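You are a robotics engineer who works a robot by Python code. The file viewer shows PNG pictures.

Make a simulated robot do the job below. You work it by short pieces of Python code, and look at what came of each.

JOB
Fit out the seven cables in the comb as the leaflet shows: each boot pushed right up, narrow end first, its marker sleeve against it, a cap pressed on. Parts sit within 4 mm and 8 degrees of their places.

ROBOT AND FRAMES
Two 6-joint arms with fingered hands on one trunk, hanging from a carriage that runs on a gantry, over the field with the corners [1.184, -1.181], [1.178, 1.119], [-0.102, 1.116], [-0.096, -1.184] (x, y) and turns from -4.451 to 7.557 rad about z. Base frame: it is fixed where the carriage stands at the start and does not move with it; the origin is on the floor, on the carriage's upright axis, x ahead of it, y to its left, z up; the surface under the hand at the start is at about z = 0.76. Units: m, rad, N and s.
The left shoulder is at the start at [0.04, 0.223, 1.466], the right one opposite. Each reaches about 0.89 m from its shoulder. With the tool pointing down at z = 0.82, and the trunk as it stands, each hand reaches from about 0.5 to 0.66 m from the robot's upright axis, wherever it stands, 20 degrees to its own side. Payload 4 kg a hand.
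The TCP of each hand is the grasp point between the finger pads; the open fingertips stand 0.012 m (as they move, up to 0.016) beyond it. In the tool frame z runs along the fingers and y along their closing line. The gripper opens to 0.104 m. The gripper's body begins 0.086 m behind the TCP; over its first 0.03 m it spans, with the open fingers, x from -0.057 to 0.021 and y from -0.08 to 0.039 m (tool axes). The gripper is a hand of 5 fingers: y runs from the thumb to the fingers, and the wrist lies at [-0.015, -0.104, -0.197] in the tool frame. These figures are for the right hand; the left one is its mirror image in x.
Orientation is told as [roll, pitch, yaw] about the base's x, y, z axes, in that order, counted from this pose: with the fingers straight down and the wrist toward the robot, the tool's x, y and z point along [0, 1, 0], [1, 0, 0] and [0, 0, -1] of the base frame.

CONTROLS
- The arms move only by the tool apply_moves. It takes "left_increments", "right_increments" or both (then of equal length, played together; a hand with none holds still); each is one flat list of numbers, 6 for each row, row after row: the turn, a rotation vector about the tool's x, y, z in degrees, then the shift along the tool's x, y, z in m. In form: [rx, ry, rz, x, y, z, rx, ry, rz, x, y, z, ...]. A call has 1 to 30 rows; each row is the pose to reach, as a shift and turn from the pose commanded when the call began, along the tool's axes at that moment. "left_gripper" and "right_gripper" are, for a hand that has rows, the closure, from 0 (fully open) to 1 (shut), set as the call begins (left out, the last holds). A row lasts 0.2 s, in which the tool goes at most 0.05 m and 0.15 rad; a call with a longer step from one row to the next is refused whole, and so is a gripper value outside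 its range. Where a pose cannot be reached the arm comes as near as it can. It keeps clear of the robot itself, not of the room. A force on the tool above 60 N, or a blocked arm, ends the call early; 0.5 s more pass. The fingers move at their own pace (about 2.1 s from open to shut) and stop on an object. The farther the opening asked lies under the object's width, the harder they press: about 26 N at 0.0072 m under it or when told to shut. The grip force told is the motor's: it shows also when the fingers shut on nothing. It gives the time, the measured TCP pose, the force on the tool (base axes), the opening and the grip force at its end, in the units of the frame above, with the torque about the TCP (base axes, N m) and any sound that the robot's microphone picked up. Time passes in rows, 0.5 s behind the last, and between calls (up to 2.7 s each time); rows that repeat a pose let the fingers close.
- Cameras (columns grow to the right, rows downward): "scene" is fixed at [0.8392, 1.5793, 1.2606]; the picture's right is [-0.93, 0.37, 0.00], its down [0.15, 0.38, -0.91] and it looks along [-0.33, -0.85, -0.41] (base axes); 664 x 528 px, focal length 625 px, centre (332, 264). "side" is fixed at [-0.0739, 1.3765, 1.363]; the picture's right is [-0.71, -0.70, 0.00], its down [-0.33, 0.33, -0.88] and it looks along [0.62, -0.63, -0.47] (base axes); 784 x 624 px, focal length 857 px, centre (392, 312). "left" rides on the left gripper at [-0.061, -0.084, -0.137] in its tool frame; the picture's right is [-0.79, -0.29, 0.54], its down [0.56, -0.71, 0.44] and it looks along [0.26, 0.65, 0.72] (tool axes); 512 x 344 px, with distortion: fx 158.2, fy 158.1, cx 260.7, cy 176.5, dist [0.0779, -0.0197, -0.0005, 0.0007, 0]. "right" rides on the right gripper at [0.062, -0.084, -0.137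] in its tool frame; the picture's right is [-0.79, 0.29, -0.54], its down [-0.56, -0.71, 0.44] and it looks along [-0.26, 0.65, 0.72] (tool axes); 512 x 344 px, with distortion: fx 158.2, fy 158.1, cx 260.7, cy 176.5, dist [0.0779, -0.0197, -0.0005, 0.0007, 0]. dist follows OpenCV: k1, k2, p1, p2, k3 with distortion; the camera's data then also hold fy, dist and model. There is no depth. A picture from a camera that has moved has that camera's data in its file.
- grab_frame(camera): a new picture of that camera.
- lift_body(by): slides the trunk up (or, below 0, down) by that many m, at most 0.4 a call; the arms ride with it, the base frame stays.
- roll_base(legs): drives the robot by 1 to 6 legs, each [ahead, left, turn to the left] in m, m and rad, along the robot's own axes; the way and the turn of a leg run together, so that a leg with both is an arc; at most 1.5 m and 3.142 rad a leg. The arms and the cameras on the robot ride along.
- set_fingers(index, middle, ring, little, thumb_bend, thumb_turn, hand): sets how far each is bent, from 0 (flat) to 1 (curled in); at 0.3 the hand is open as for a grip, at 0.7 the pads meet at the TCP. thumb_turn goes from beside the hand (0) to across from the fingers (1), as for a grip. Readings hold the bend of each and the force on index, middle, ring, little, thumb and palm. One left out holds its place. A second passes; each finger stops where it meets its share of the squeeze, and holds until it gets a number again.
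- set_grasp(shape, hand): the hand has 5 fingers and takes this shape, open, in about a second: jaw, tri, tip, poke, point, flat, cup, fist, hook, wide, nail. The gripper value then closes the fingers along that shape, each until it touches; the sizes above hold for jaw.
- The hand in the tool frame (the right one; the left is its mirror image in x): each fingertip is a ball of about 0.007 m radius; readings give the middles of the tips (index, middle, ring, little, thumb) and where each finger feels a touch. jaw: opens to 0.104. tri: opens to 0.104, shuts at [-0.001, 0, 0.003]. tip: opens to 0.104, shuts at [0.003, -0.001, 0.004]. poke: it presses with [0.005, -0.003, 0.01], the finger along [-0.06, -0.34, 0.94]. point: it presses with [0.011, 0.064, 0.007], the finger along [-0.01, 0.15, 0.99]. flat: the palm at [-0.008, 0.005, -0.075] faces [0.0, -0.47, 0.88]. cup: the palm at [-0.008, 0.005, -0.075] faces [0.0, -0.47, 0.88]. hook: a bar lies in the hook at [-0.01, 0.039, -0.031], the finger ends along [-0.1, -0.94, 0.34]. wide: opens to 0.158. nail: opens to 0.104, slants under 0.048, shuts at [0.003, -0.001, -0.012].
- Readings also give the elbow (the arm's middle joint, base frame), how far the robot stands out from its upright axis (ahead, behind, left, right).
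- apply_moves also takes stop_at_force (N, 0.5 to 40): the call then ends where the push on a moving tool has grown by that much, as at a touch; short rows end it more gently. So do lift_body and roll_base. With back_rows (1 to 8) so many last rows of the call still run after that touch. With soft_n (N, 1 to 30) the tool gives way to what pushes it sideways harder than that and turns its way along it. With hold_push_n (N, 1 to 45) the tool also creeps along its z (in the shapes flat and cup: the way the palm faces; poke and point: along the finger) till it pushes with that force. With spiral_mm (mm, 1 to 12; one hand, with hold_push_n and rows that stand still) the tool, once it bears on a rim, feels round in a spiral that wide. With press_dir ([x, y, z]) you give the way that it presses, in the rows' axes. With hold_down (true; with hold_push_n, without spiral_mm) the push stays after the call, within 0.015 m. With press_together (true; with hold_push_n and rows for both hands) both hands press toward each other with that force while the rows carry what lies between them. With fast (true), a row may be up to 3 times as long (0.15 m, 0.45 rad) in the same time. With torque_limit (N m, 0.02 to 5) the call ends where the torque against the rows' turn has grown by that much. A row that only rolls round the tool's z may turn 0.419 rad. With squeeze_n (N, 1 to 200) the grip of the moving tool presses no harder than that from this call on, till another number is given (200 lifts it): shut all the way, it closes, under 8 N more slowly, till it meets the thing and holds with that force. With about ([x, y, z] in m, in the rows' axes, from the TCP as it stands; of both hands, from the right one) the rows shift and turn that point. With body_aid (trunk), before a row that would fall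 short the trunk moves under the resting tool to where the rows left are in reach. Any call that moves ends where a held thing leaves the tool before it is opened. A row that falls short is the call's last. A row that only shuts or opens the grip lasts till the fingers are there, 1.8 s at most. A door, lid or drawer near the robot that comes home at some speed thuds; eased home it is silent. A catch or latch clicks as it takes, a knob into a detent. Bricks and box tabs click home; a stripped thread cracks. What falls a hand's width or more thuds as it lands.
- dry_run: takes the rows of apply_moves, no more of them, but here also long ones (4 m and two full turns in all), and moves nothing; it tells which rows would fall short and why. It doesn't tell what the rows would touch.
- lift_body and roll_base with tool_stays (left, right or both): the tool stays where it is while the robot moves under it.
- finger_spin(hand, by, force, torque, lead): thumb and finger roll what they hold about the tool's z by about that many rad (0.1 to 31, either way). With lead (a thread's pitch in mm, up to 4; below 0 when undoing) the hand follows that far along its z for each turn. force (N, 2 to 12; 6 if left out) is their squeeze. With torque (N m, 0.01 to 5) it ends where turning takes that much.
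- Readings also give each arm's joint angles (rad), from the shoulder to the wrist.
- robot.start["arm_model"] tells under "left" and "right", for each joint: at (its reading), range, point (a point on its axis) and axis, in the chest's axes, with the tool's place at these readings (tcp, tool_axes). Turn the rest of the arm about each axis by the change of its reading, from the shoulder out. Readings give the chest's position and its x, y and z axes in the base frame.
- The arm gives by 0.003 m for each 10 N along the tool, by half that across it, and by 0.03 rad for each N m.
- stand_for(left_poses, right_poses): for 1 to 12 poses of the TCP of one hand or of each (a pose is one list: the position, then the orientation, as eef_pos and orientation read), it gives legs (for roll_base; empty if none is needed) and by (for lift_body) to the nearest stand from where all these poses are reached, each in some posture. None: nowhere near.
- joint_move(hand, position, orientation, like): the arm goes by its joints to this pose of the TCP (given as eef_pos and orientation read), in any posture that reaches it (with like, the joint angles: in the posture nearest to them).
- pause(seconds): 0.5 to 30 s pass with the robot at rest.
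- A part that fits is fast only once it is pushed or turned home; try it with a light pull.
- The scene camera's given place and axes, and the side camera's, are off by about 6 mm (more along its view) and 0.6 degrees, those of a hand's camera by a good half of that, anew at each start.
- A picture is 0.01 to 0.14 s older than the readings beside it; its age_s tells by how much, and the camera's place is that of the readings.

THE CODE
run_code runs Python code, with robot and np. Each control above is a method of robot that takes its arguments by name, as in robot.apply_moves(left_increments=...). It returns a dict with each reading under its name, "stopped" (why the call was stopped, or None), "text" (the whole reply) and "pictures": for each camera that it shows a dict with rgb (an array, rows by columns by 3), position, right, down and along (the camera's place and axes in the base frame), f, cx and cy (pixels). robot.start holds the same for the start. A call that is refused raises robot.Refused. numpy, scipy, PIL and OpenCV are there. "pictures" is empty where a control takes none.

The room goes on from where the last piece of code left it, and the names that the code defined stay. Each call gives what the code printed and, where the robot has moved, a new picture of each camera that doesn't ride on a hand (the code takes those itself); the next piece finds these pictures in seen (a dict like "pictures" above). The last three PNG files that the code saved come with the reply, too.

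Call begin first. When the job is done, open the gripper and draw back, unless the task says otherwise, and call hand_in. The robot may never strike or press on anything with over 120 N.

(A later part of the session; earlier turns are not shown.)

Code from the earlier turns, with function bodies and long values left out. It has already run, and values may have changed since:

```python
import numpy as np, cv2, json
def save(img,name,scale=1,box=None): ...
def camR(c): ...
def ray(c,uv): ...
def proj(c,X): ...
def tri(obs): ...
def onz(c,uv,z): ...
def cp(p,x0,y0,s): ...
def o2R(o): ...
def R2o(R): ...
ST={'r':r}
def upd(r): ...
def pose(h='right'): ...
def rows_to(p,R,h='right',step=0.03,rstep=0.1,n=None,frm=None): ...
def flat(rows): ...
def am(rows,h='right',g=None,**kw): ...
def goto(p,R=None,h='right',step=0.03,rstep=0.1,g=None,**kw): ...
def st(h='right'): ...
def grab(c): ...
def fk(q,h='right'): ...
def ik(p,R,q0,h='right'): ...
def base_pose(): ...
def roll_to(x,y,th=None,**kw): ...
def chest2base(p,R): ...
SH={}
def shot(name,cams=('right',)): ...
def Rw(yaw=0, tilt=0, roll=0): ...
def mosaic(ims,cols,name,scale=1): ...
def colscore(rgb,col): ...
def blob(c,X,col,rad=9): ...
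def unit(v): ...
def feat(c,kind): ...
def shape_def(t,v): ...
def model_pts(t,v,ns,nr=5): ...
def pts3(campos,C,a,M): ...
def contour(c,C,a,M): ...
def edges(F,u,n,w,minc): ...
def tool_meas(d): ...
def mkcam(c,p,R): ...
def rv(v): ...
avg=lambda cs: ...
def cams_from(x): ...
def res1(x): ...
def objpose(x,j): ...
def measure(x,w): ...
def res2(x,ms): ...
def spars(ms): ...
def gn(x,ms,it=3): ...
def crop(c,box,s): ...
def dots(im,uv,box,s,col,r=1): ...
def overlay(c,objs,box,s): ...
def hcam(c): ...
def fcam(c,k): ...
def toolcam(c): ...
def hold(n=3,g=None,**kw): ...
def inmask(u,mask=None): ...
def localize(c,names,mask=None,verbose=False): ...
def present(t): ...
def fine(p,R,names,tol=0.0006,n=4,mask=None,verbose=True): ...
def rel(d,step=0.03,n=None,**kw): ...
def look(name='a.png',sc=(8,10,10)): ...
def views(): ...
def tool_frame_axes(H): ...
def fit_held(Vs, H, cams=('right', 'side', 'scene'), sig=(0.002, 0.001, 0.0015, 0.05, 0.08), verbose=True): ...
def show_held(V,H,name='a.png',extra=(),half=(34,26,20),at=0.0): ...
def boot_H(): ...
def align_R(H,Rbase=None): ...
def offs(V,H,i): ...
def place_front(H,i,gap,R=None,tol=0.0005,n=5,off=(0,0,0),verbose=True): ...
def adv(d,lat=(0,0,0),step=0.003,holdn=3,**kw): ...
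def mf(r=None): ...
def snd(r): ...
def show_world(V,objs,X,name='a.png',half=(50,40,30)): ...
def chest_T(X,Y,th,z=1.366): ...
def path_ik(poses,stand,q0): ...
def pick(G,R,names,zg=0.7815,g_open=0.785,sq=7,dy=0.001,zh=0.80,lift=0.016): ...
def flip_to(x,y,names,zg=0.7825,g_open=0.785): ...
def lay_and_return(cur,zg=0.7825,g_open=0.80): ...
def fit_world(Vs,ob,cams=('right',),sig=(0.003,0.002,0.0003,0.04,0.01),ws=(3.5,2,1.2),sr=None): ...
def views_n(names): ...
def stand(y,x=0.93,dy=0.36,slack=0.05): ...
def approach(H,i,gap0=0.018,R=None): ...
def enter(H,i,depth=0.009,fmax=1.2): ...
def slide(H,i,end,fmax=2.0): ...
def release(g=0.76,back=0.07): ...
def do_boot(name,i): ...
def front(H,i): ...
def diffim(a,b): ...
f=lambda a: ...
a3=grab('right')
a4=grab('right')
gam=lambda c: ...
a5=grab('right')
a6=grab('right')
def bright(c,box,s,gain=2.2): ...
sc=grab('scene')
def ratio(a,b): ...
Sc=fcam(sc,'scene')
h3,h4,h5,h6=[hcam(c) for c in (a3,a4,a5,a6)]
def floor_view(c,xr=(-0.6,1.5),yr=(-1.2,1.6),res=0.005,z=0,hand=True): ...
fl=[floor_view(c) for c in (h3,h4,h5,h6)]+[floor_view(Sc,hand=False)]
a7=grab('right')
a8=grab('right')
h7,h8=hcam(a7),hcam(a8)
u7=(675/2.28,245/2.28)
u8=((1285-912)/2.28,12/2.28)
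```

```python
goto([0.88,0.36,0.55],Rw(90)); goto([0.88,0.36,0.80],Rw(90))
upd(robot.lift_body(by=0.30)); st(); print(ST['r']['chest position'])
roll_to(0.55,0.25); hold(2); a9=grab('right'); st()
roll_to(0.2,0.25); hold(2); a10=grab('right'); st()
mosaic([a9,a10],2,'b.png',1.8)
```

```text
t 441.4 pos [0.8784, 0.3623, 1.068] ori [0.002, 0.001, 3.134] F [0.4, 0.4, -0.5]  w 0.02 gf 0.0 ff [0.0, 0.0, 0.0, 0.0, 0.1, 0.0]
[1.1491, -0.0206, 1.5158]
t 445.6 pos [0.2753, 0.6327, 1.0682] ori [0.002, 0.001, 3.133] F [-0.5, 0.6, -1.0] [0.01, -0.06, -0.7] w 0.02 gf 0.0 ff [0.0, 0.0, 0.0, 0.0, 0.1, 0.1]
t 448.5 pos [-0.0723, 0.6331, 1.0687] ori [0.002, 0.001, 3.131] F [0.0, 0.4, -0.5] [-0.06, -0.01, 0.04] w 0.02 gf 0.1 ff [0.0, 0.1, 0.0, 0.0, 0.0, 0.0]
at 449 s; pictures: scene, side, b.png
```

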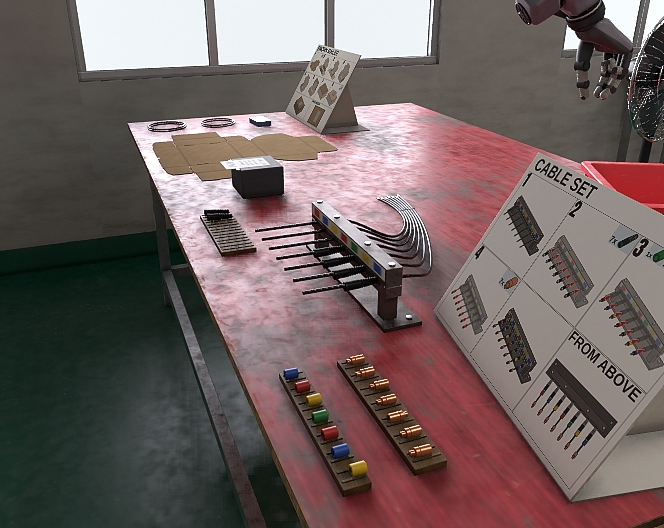

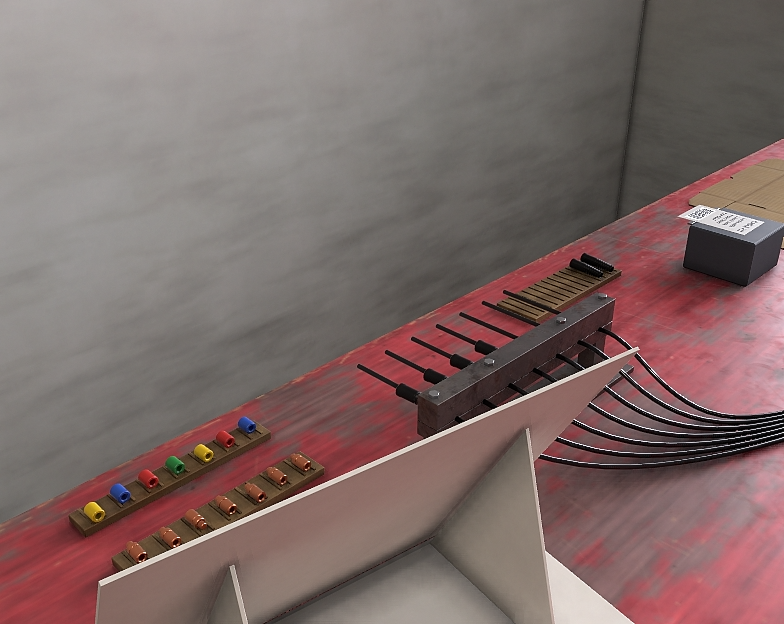

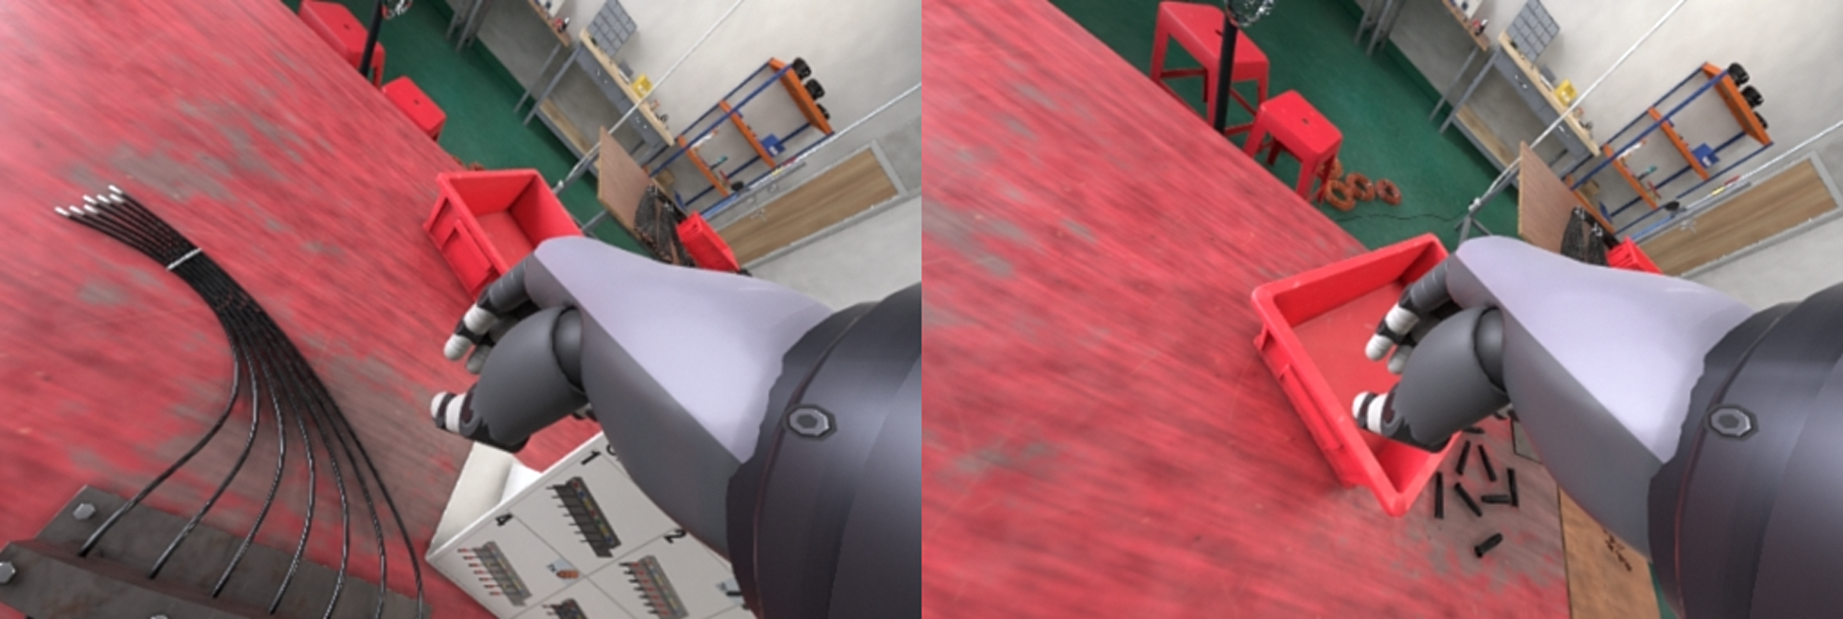

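```python
h9,h10=hcam(a9),hcam(a10)
print('fan base',onz(h7,(590/2.28,130/2.28),0.03))
print('fan pole',onz(h10,((1221-921.6)/1.8,125/1.8),0.2),onz(h10,((1221-921.6)/1.8,125/1.8),0.4))
print('bin',tri([(h9,(438/1.8,175/1.8)),(h10,((1255-921.6)/1.8,290/1.8))]),tri([(h9,(536/1.8,171/1.8)),(h10,((1435-921.6)/1.8,235/1.8))]))
print('edge',onz(h10,((1100-921.6)/1.8,43/1.8),0.76),onz(h10,((1360-921.6)/1.8,245/1.8),0.76))
print('heap',onz(h10,((1488-921.6)/1.8,545/1.8),0.767),onz(h10,((1439-921.6)/1.8,478/1.8),0.767),onz(h10,((1439-921.6)/1.8,518/1.8),0.767))
save(a10,'a.png',8,(270,220,370,320))
save(grab('left'),'b.png',2)
```

```text
fan base [-0.8971  0.0423  0.03  ]
fan pole [-1.2524 -0.1564  0.2   ] [-1.0018 -0.011   0.4   ]
bin (array([-0.1867,  0.5203,  0.89  ]), [0.9, 0.9]) (array([-0.5265,  0.7092,  0.8988]), [1.8, 1.8])
edge [-0.5221  0.0572  0.76  ] [-0.5208  0.6007  0.76  ]
heap [-0.0874  1.0521  0.767 ] [-0.142   0.9301  0.767 ] [-0.0881  0.9419  0.767 ]
at 449 s; pictures: a.png, b.png
```

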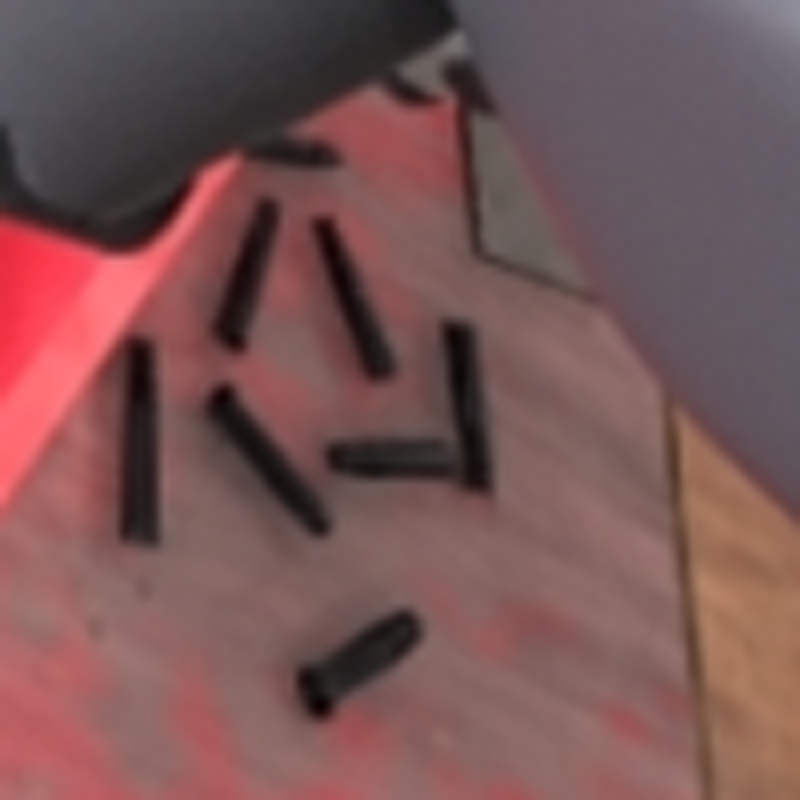

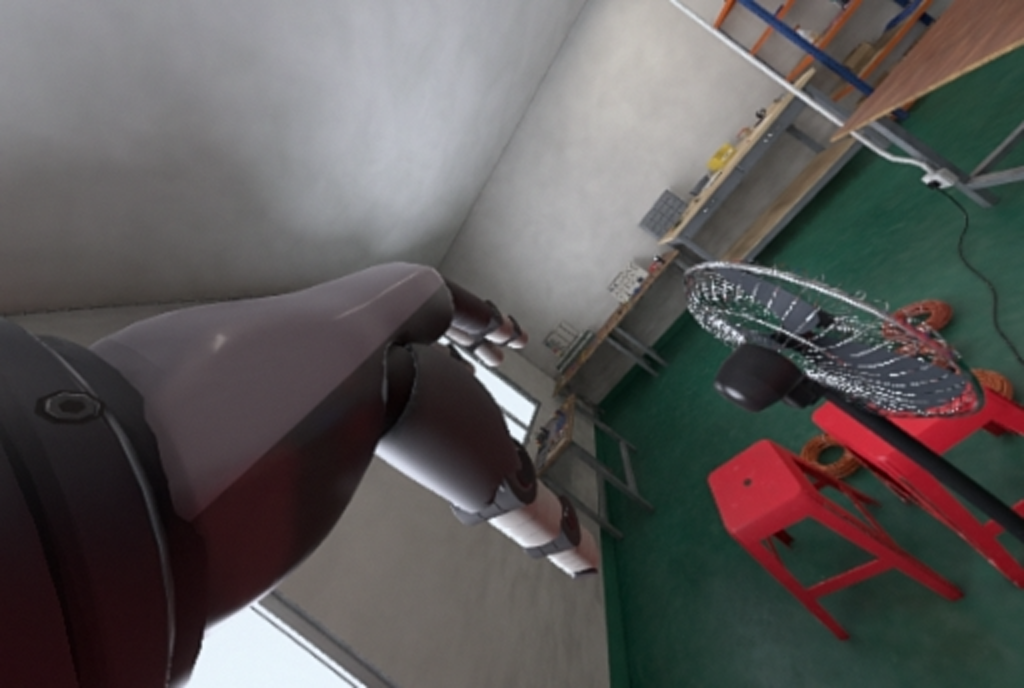

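```python
roll_to(-0.08,0.33)
T=[-0.70,0.68,1.03]
print(robot.dry_run(right_increments=flat(rows_to(T,Rw(90),n=4)))['text'][:300])
goto(T,Rw(90)); hold(3); st(); print(ST['r']['right_elbow']); a11=grab('right'); h11=hcam(a11)
u=proj(h11,[-0.705,0.614,0.007])[0]; print(u)
mosaic([bright(a11,(0,0,400,344),2.4,1.8),bright(a11,(u[0]-25,u[1]-25,u[0]+25,u[1]+25),16,1.8)],2,'b.png',0.9)
```

```text
every row is in reach
right fingertips at the last pose, as now bent (base frame): [[-0.716, 0.672, 1.024], [-0.716, 0.689, 1.024], [-0.693, 0.705, 1.084], [-0.69, 0.721, 1.09], [-0.681, 0.679, 1.025]]
t 454.3 pos [-0.6993, 0.6773, 1.0297] ori [0.0, -0.004, -3.14] F [-0.7, 0.1, 0.2] [-0.39, 0.15, -0.14] w 0.02 gf 0.1 ff [0.0, 0.0, 0.0, 0.0, 0.0, 0.0]
[-0.2913, 0.6091, 1.2187]
[146.8278 258.098 ]
at 454 s; pictures: scene, side, b.png
```

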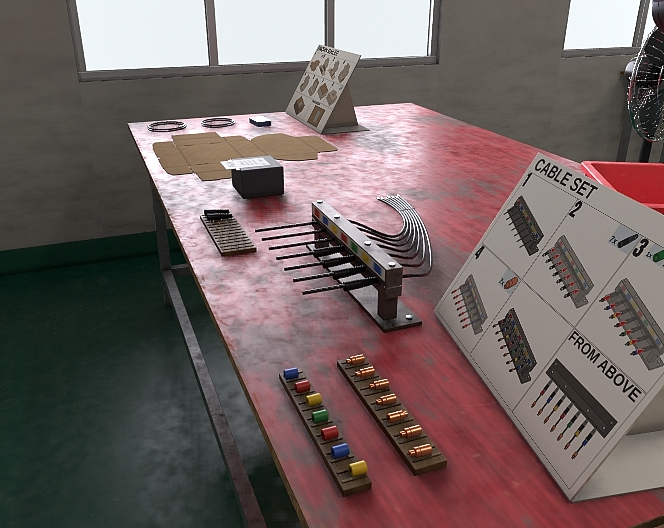

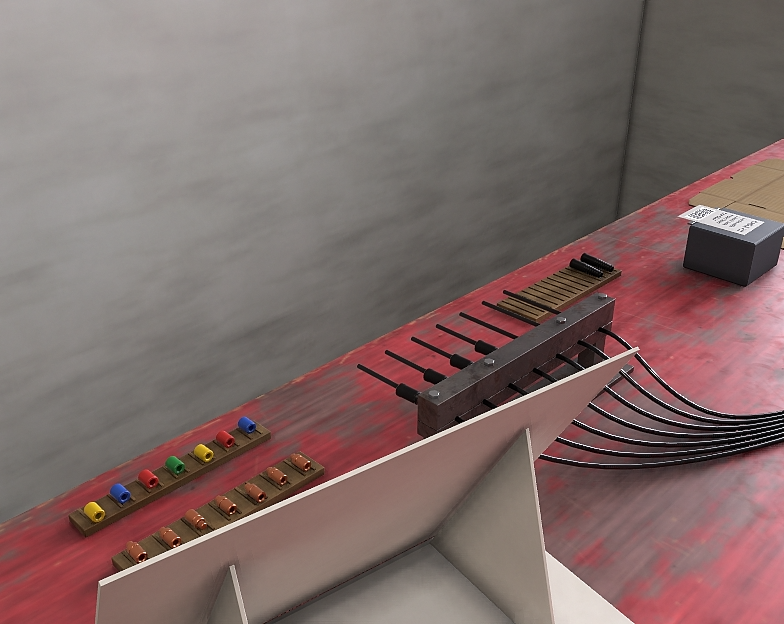

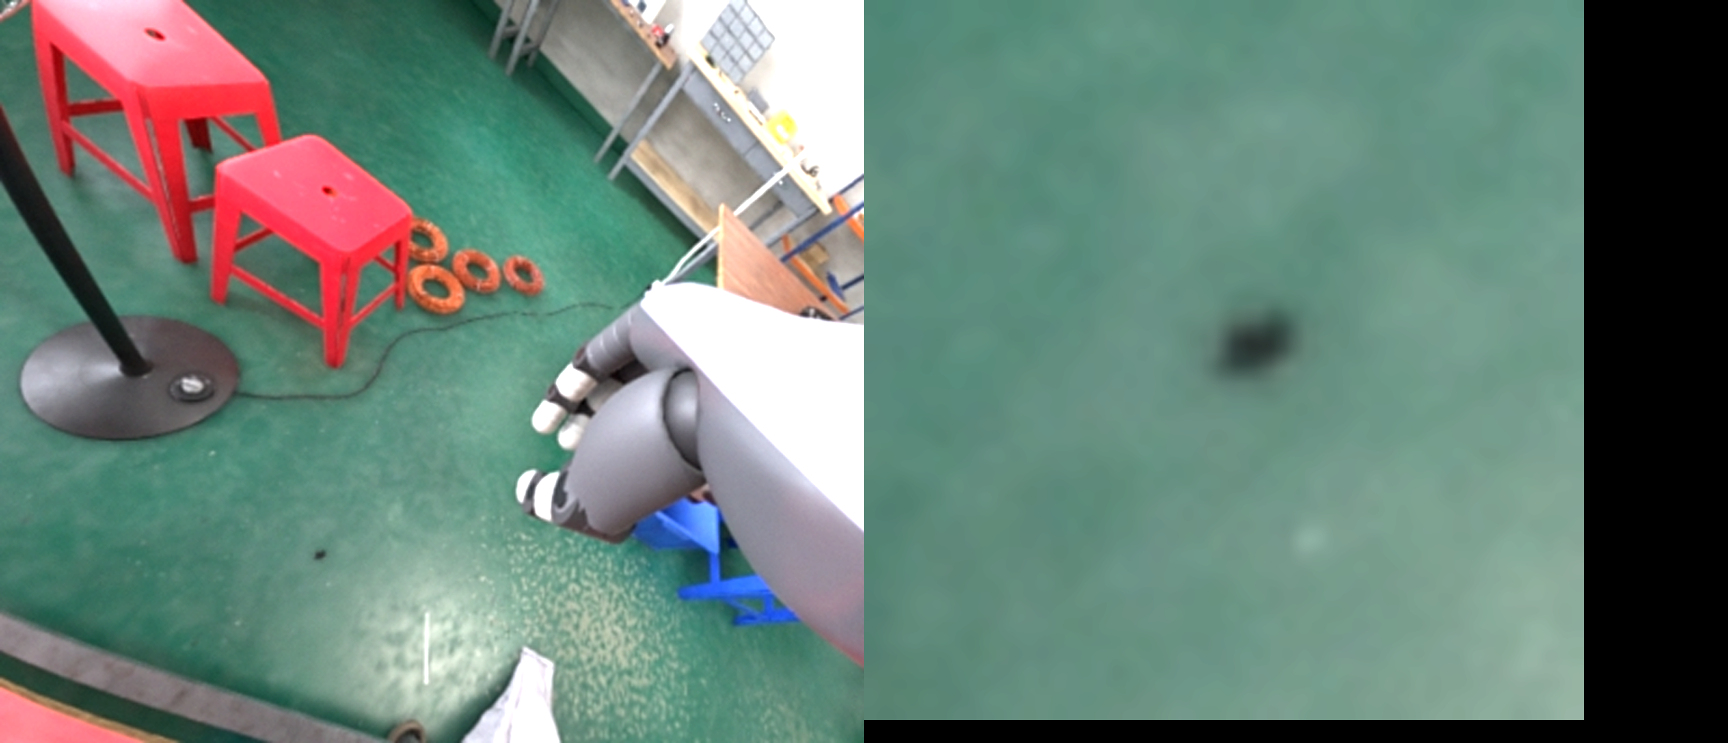

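```python
X=onz(h11,(u[0]-25+(1256-864)/14.4,u[1]-25+345/14.4),0.007); print(X)
im=floor_view(h11,(X[0]-0.1,X[0]+0.1),(X[1]-0.1,X[1]+0.1),0.0005,z=0.007)
im=np.clip(im*2.0,0,255).astype(np.uint8); cv2.rectangle(im,(20,20),(20+111,20+28),(0,0,0),-1)
save(im,'a.png',1.5)
```

```text
[-0.7126  0.62    0.007 ]
at 454 s; pictures: a.png
```

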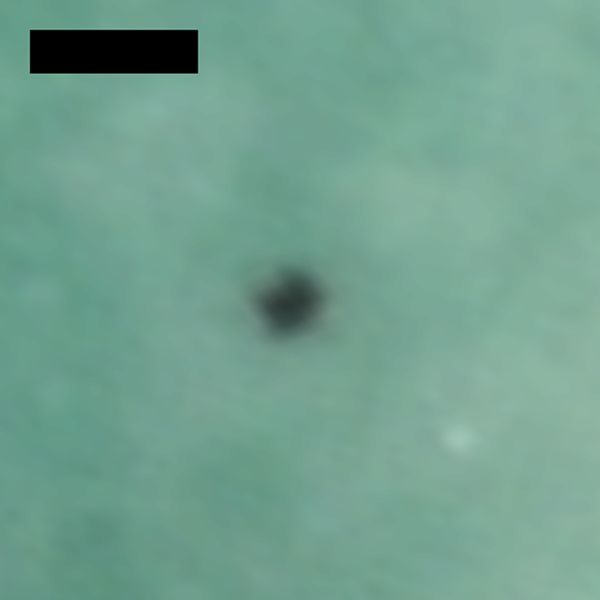

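```python
SW=[]
goto([-0.40,0.70,1.12],Rw(90)); hold(2); SW.append(hcam(grab('right')))
for (x_,y_) in [(0.05,0.55),(0.25,0.85),(0.6,0.85)]:
    roll_to(x_,y_); hold(1); SW.append(hcam(grab('right')))
st()
mosaic([crop(c,(0,0,400,344),2) for c in SW],2,'a.png')
mosaic([crop(SH['c4']['right'],(160,0,260,50),8),crop(SH['c5']['right'],(200,0,300,60),8),crop(SH['c7']['right'],(40,20,140,90),8)],2,'b.png')
```

```text
t 465.2 pos [0.275, 1.2189, 1.1192] ori [-0.002, 0.008, 3.139] F [-0.4, -0.5, -0.4] [-0.23, -0.11, 0.26] w 0.02 gf 0.0 ff [0.1, 0.1, 0.1, 0.1, 0.0, 0.0]
at 465 s; pictures: scene, side, a.png, b.png
```

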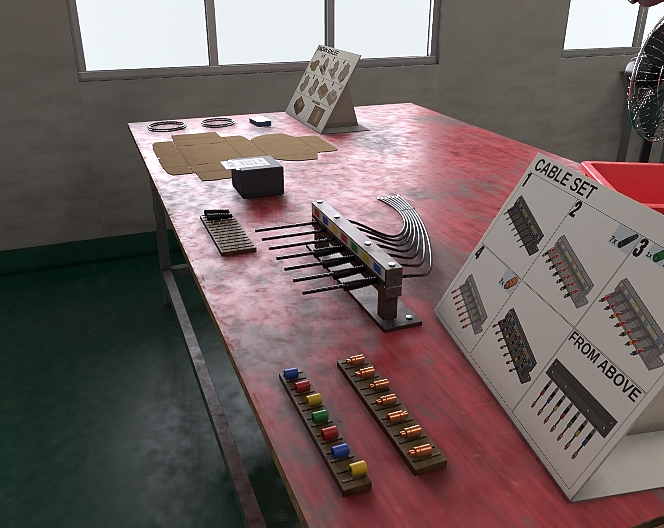

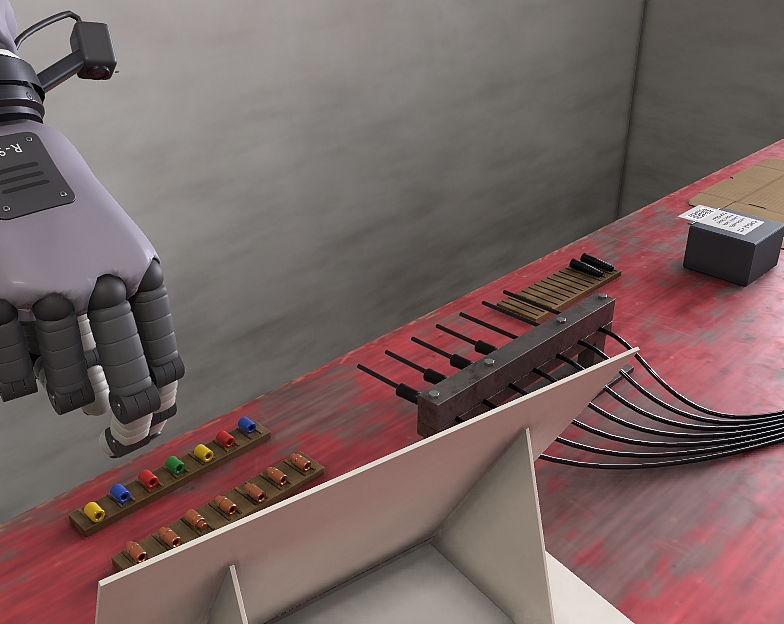

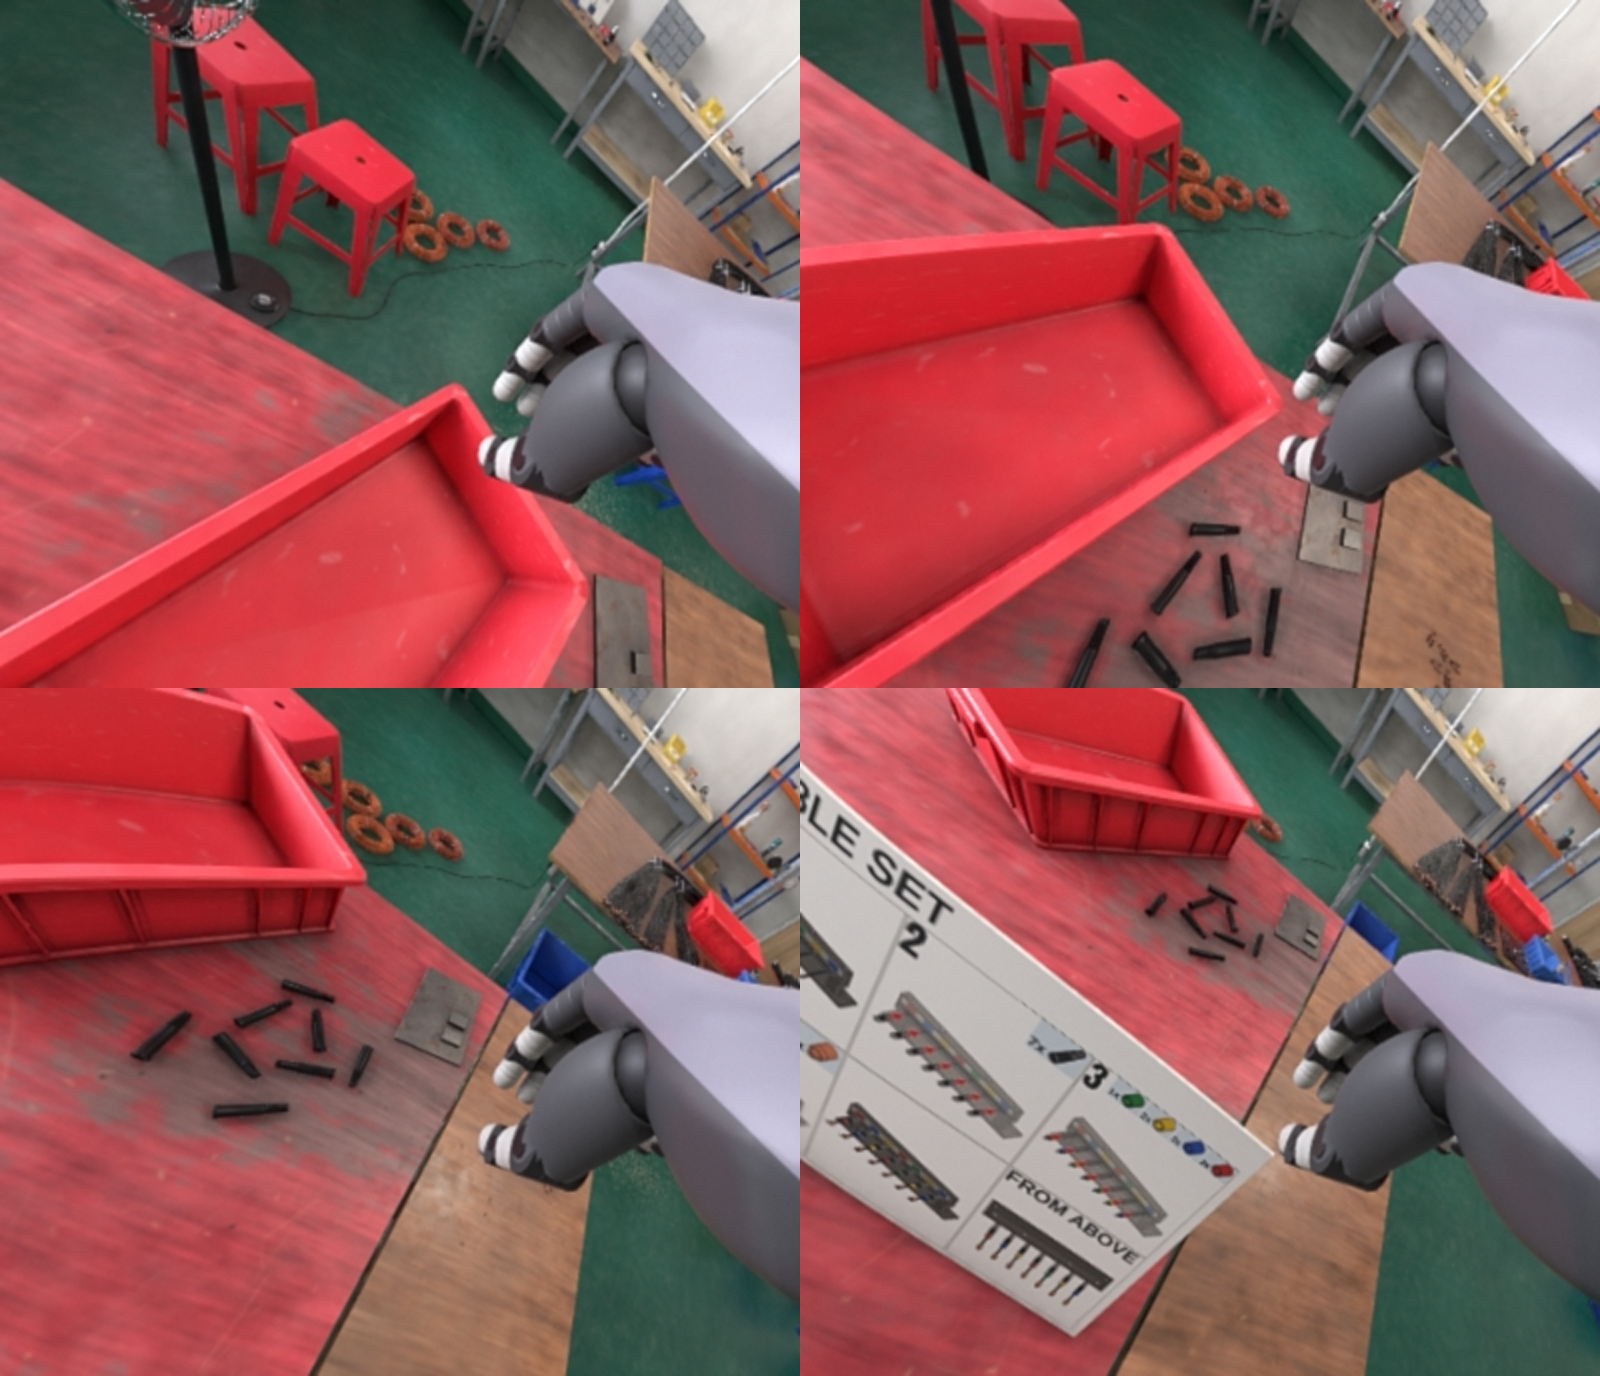

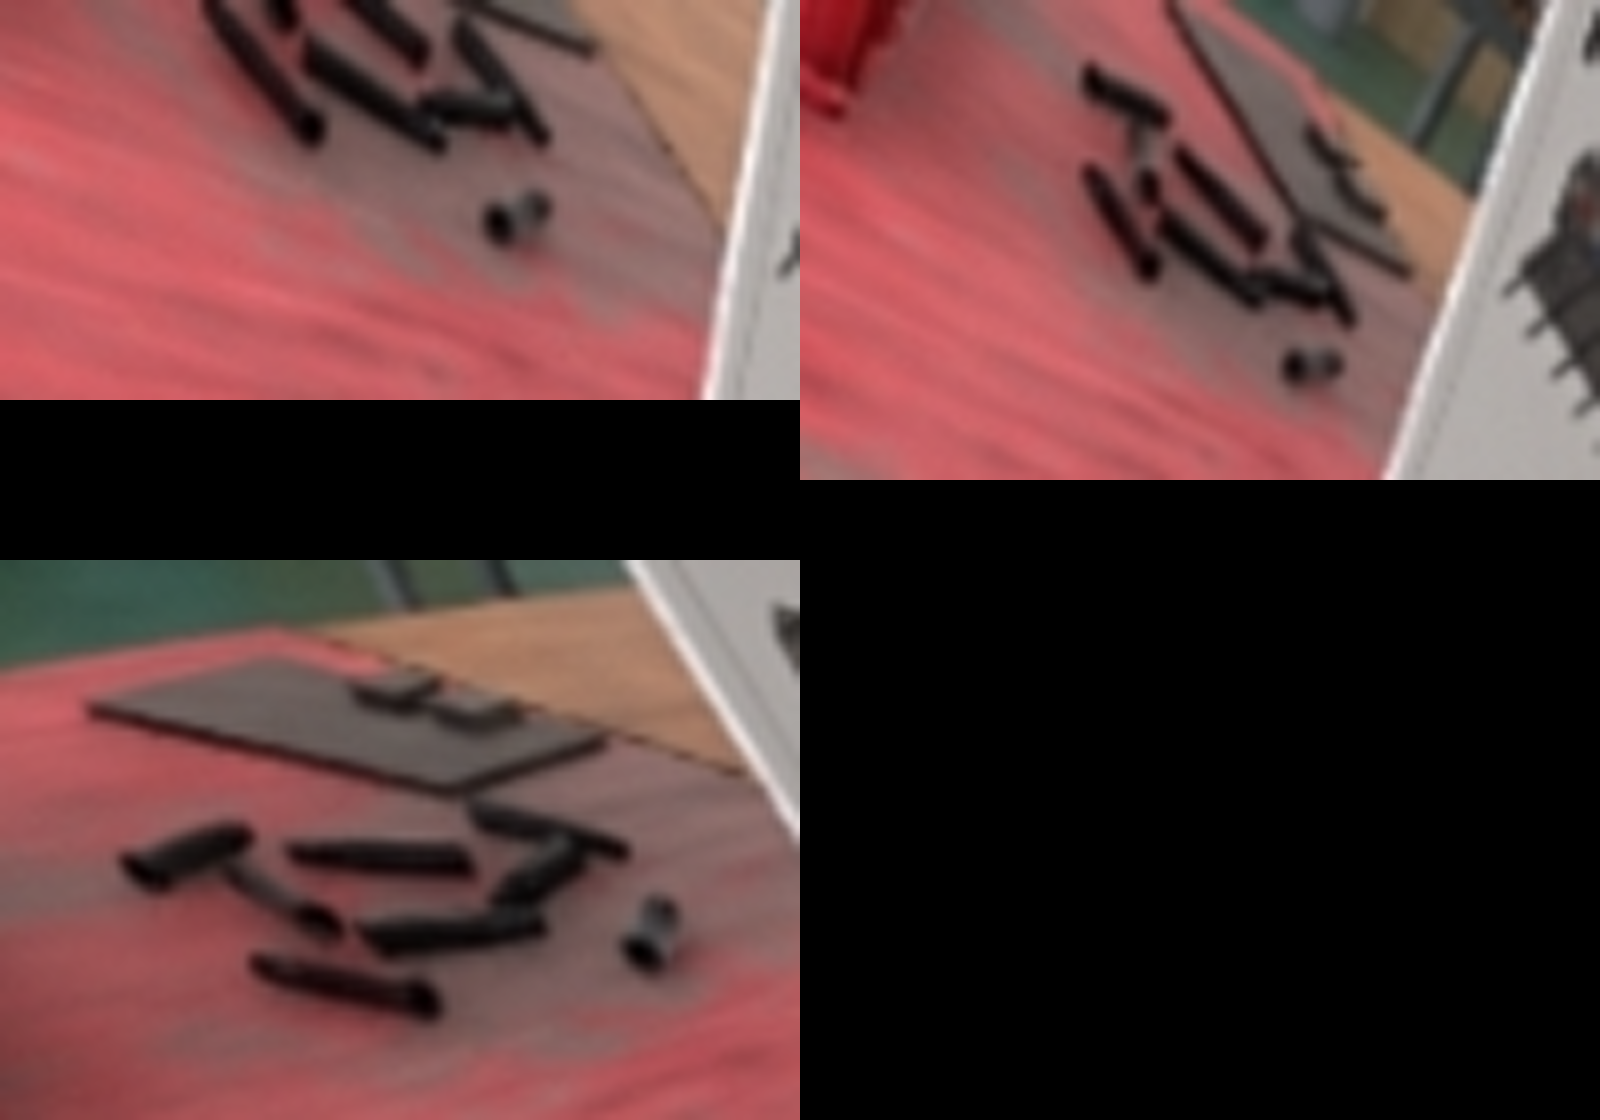

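```python
SW2=[]
for (x_,y_) in [(0.9,0.6),(0.9,0.1),(0.9,-0.3),(0.9,-0.7),(0.45,-0.7),(0.45,-0.3)]:
    roll_to(x_,y_); hold(1); SW2.append(hcam(grab('right')))
st()
mosaic([crop(c,(0,0,380,344),1.6) for c in SW2],3,'a.png')
```

```text
t 483.2 pos [0.1299, 0.0698, 1.119] ori [-0.001, 0.008, 3.132] F [-0.1, 0.6, 1.0] [-0.21, -0.05, 0.04] w 0.02 gf 0.1 ff [0.0, 0.1, 0.1, 0.0, 0.0, 0.0]
at 483 s; pictures: scene, side, a.png
```

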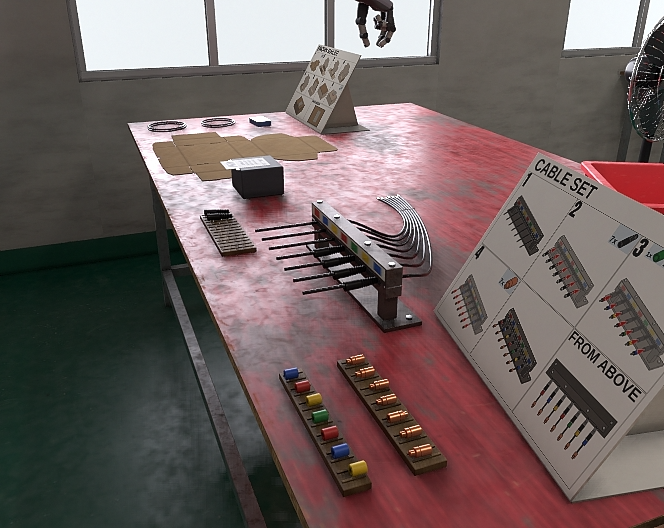

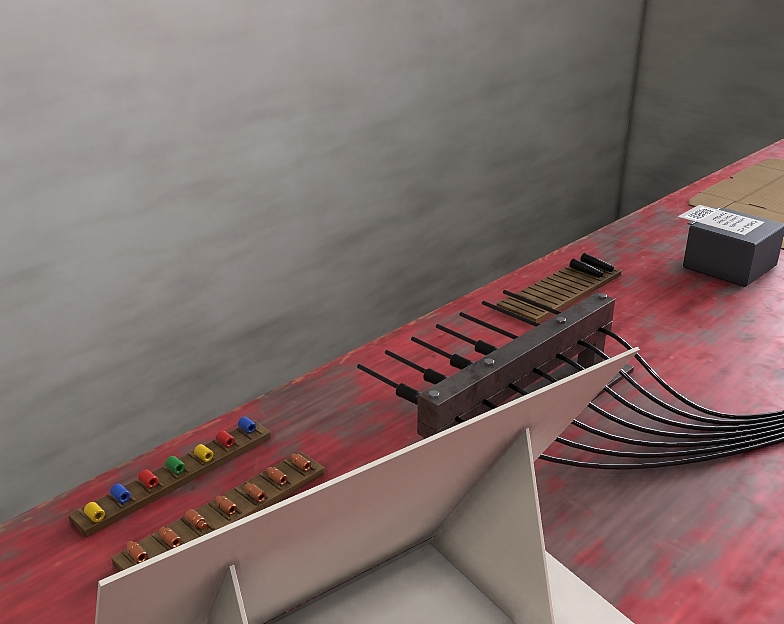

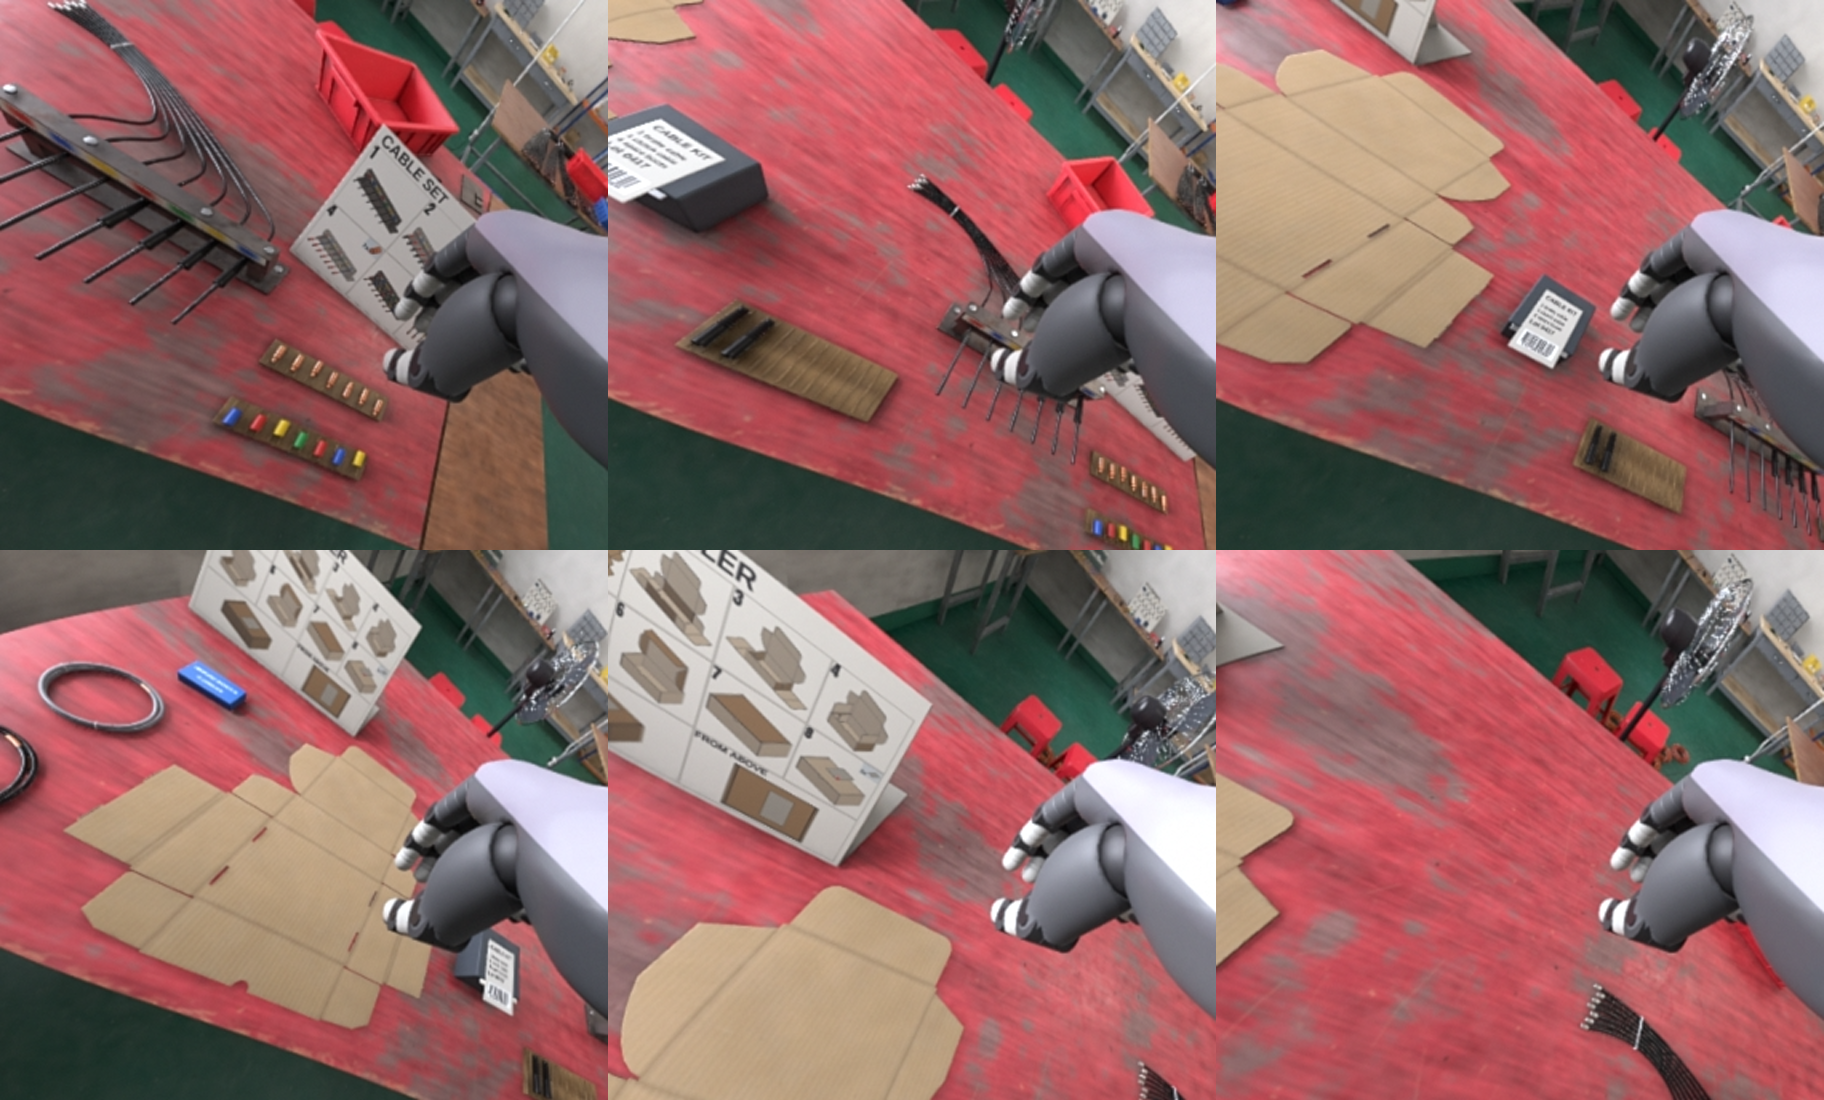

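```python
roll_to(1.16,-0.7)
goto([0.92,-0.32,0.90],Rw(0)); st()
FV=[]
for y_ in [-0.7,-0.35,0.0,0.35,0.7,1.05]:
    roll_to(1.16,y_); hold(1); FV.append(hcam(grab('right')))
st()
mosaic([bright(c,(0,0,380,344),1.6,2.0) for c in FV],3,'a.png')
```

```text
t 491.2 pos [0.9213, -0.3191, 0.8991] ori [0.0, 0.001, 1.567] F [-0.4, -0.3, 0.7]  w 0.02 gf 0.1 ff [0.0, 0.1, 0.0, 0.0, 0.0, 0.0]
t 506.0 pos [0.9322, 1.4333, 0.8995] ori [0.001, 0.0, 1.562] F [-0.4, -0.1, 0.4] [0.18, -0.29, -0.64] w 0.02 gf 0.1 ff [0.0, 0.0, 0.1, 0.0, 0.2, 0.0]
at 506 s; pictures: scene, side, a.png
```

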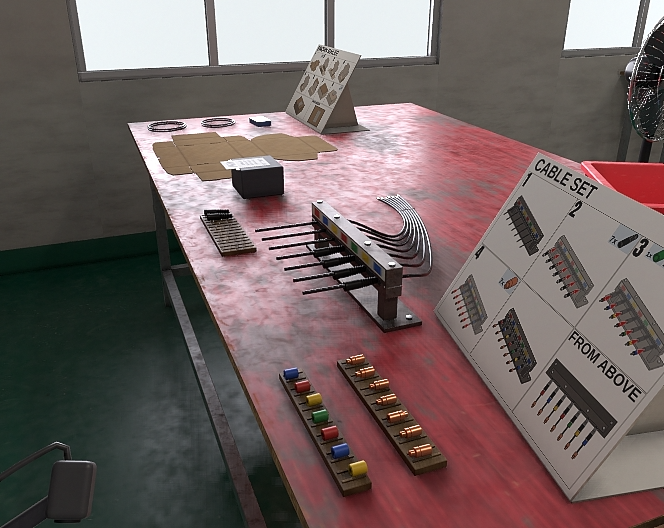

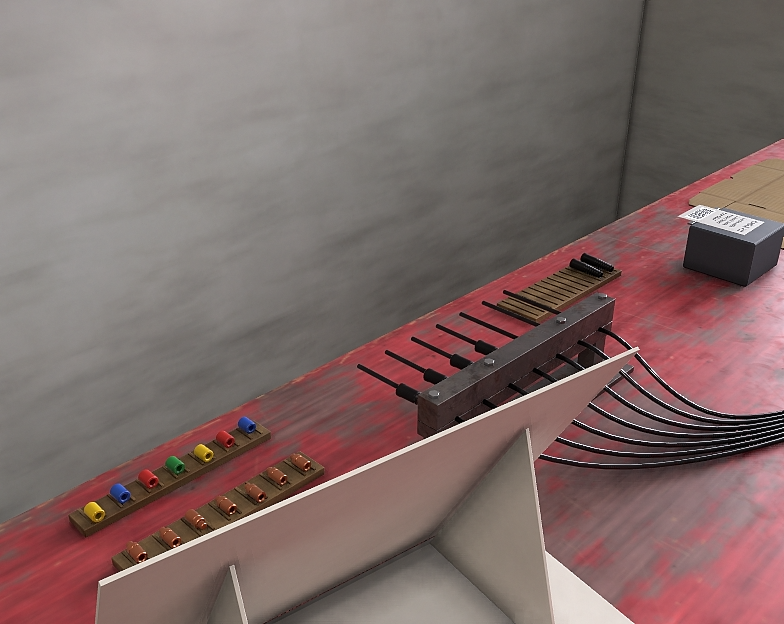

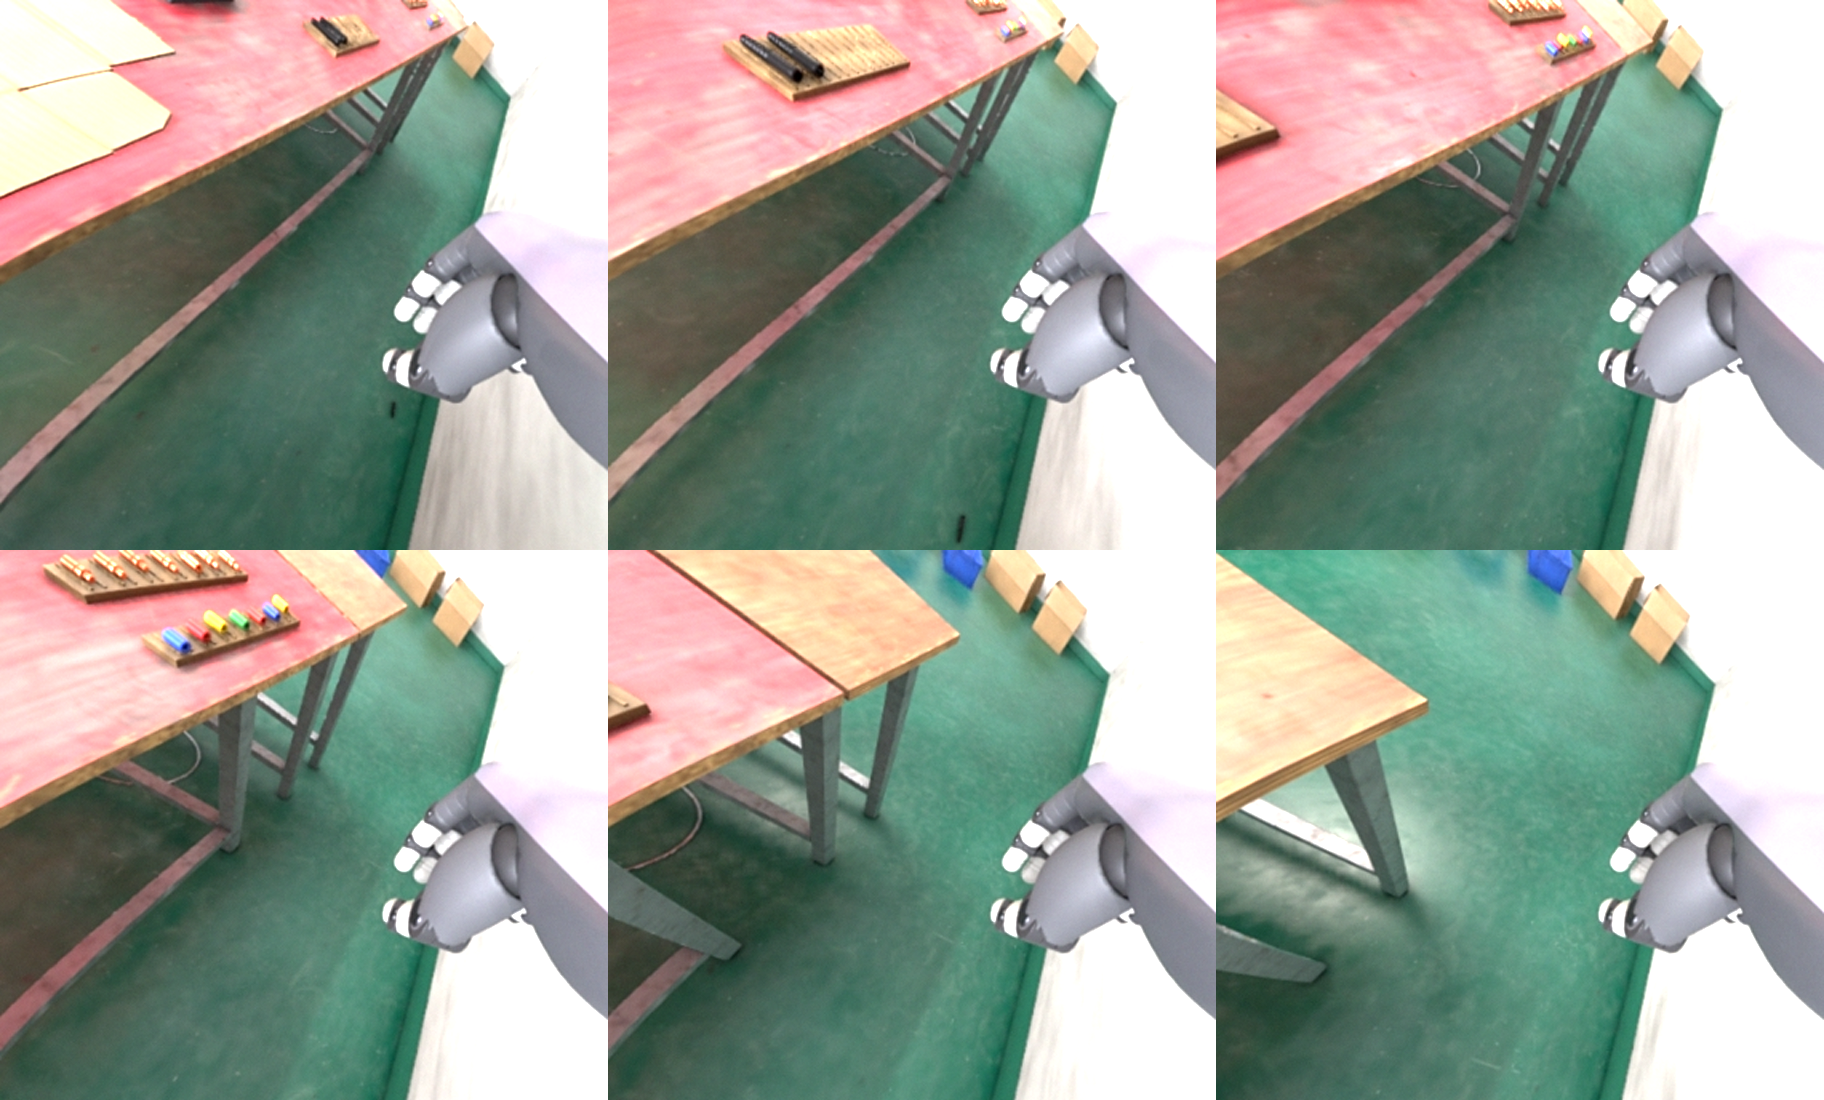

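```python
u0=(393/1.6,409/1.6); u1=((961-608)/1.6,528/1.6)
print(onz(FV[0],u0,0.007),onz(FV[1],u1,0.007),tri([(FV[0],u0),(FV[1],u1)]))
X=onz(FV[1],u1,0.007)
ims=[np.clip(floor_view(c,(X[0]-0.2,X[0]+0.25),(X[1]-0.2,X[1]+0.2),0.0006,z=0.007)*3.0,0,255).astype(np.uint8) for c in FV[:2]]
mosaic(ims,2,'a.png')
```

```text
[ 1.3524 -0.1158  0.007 ] [ 1.3551 -0.1158  0.007 ] (array([ 1.3535, -0.1158,  0.0075]), [1.2, 1.2])
at 506 s; pictures: a.png
```

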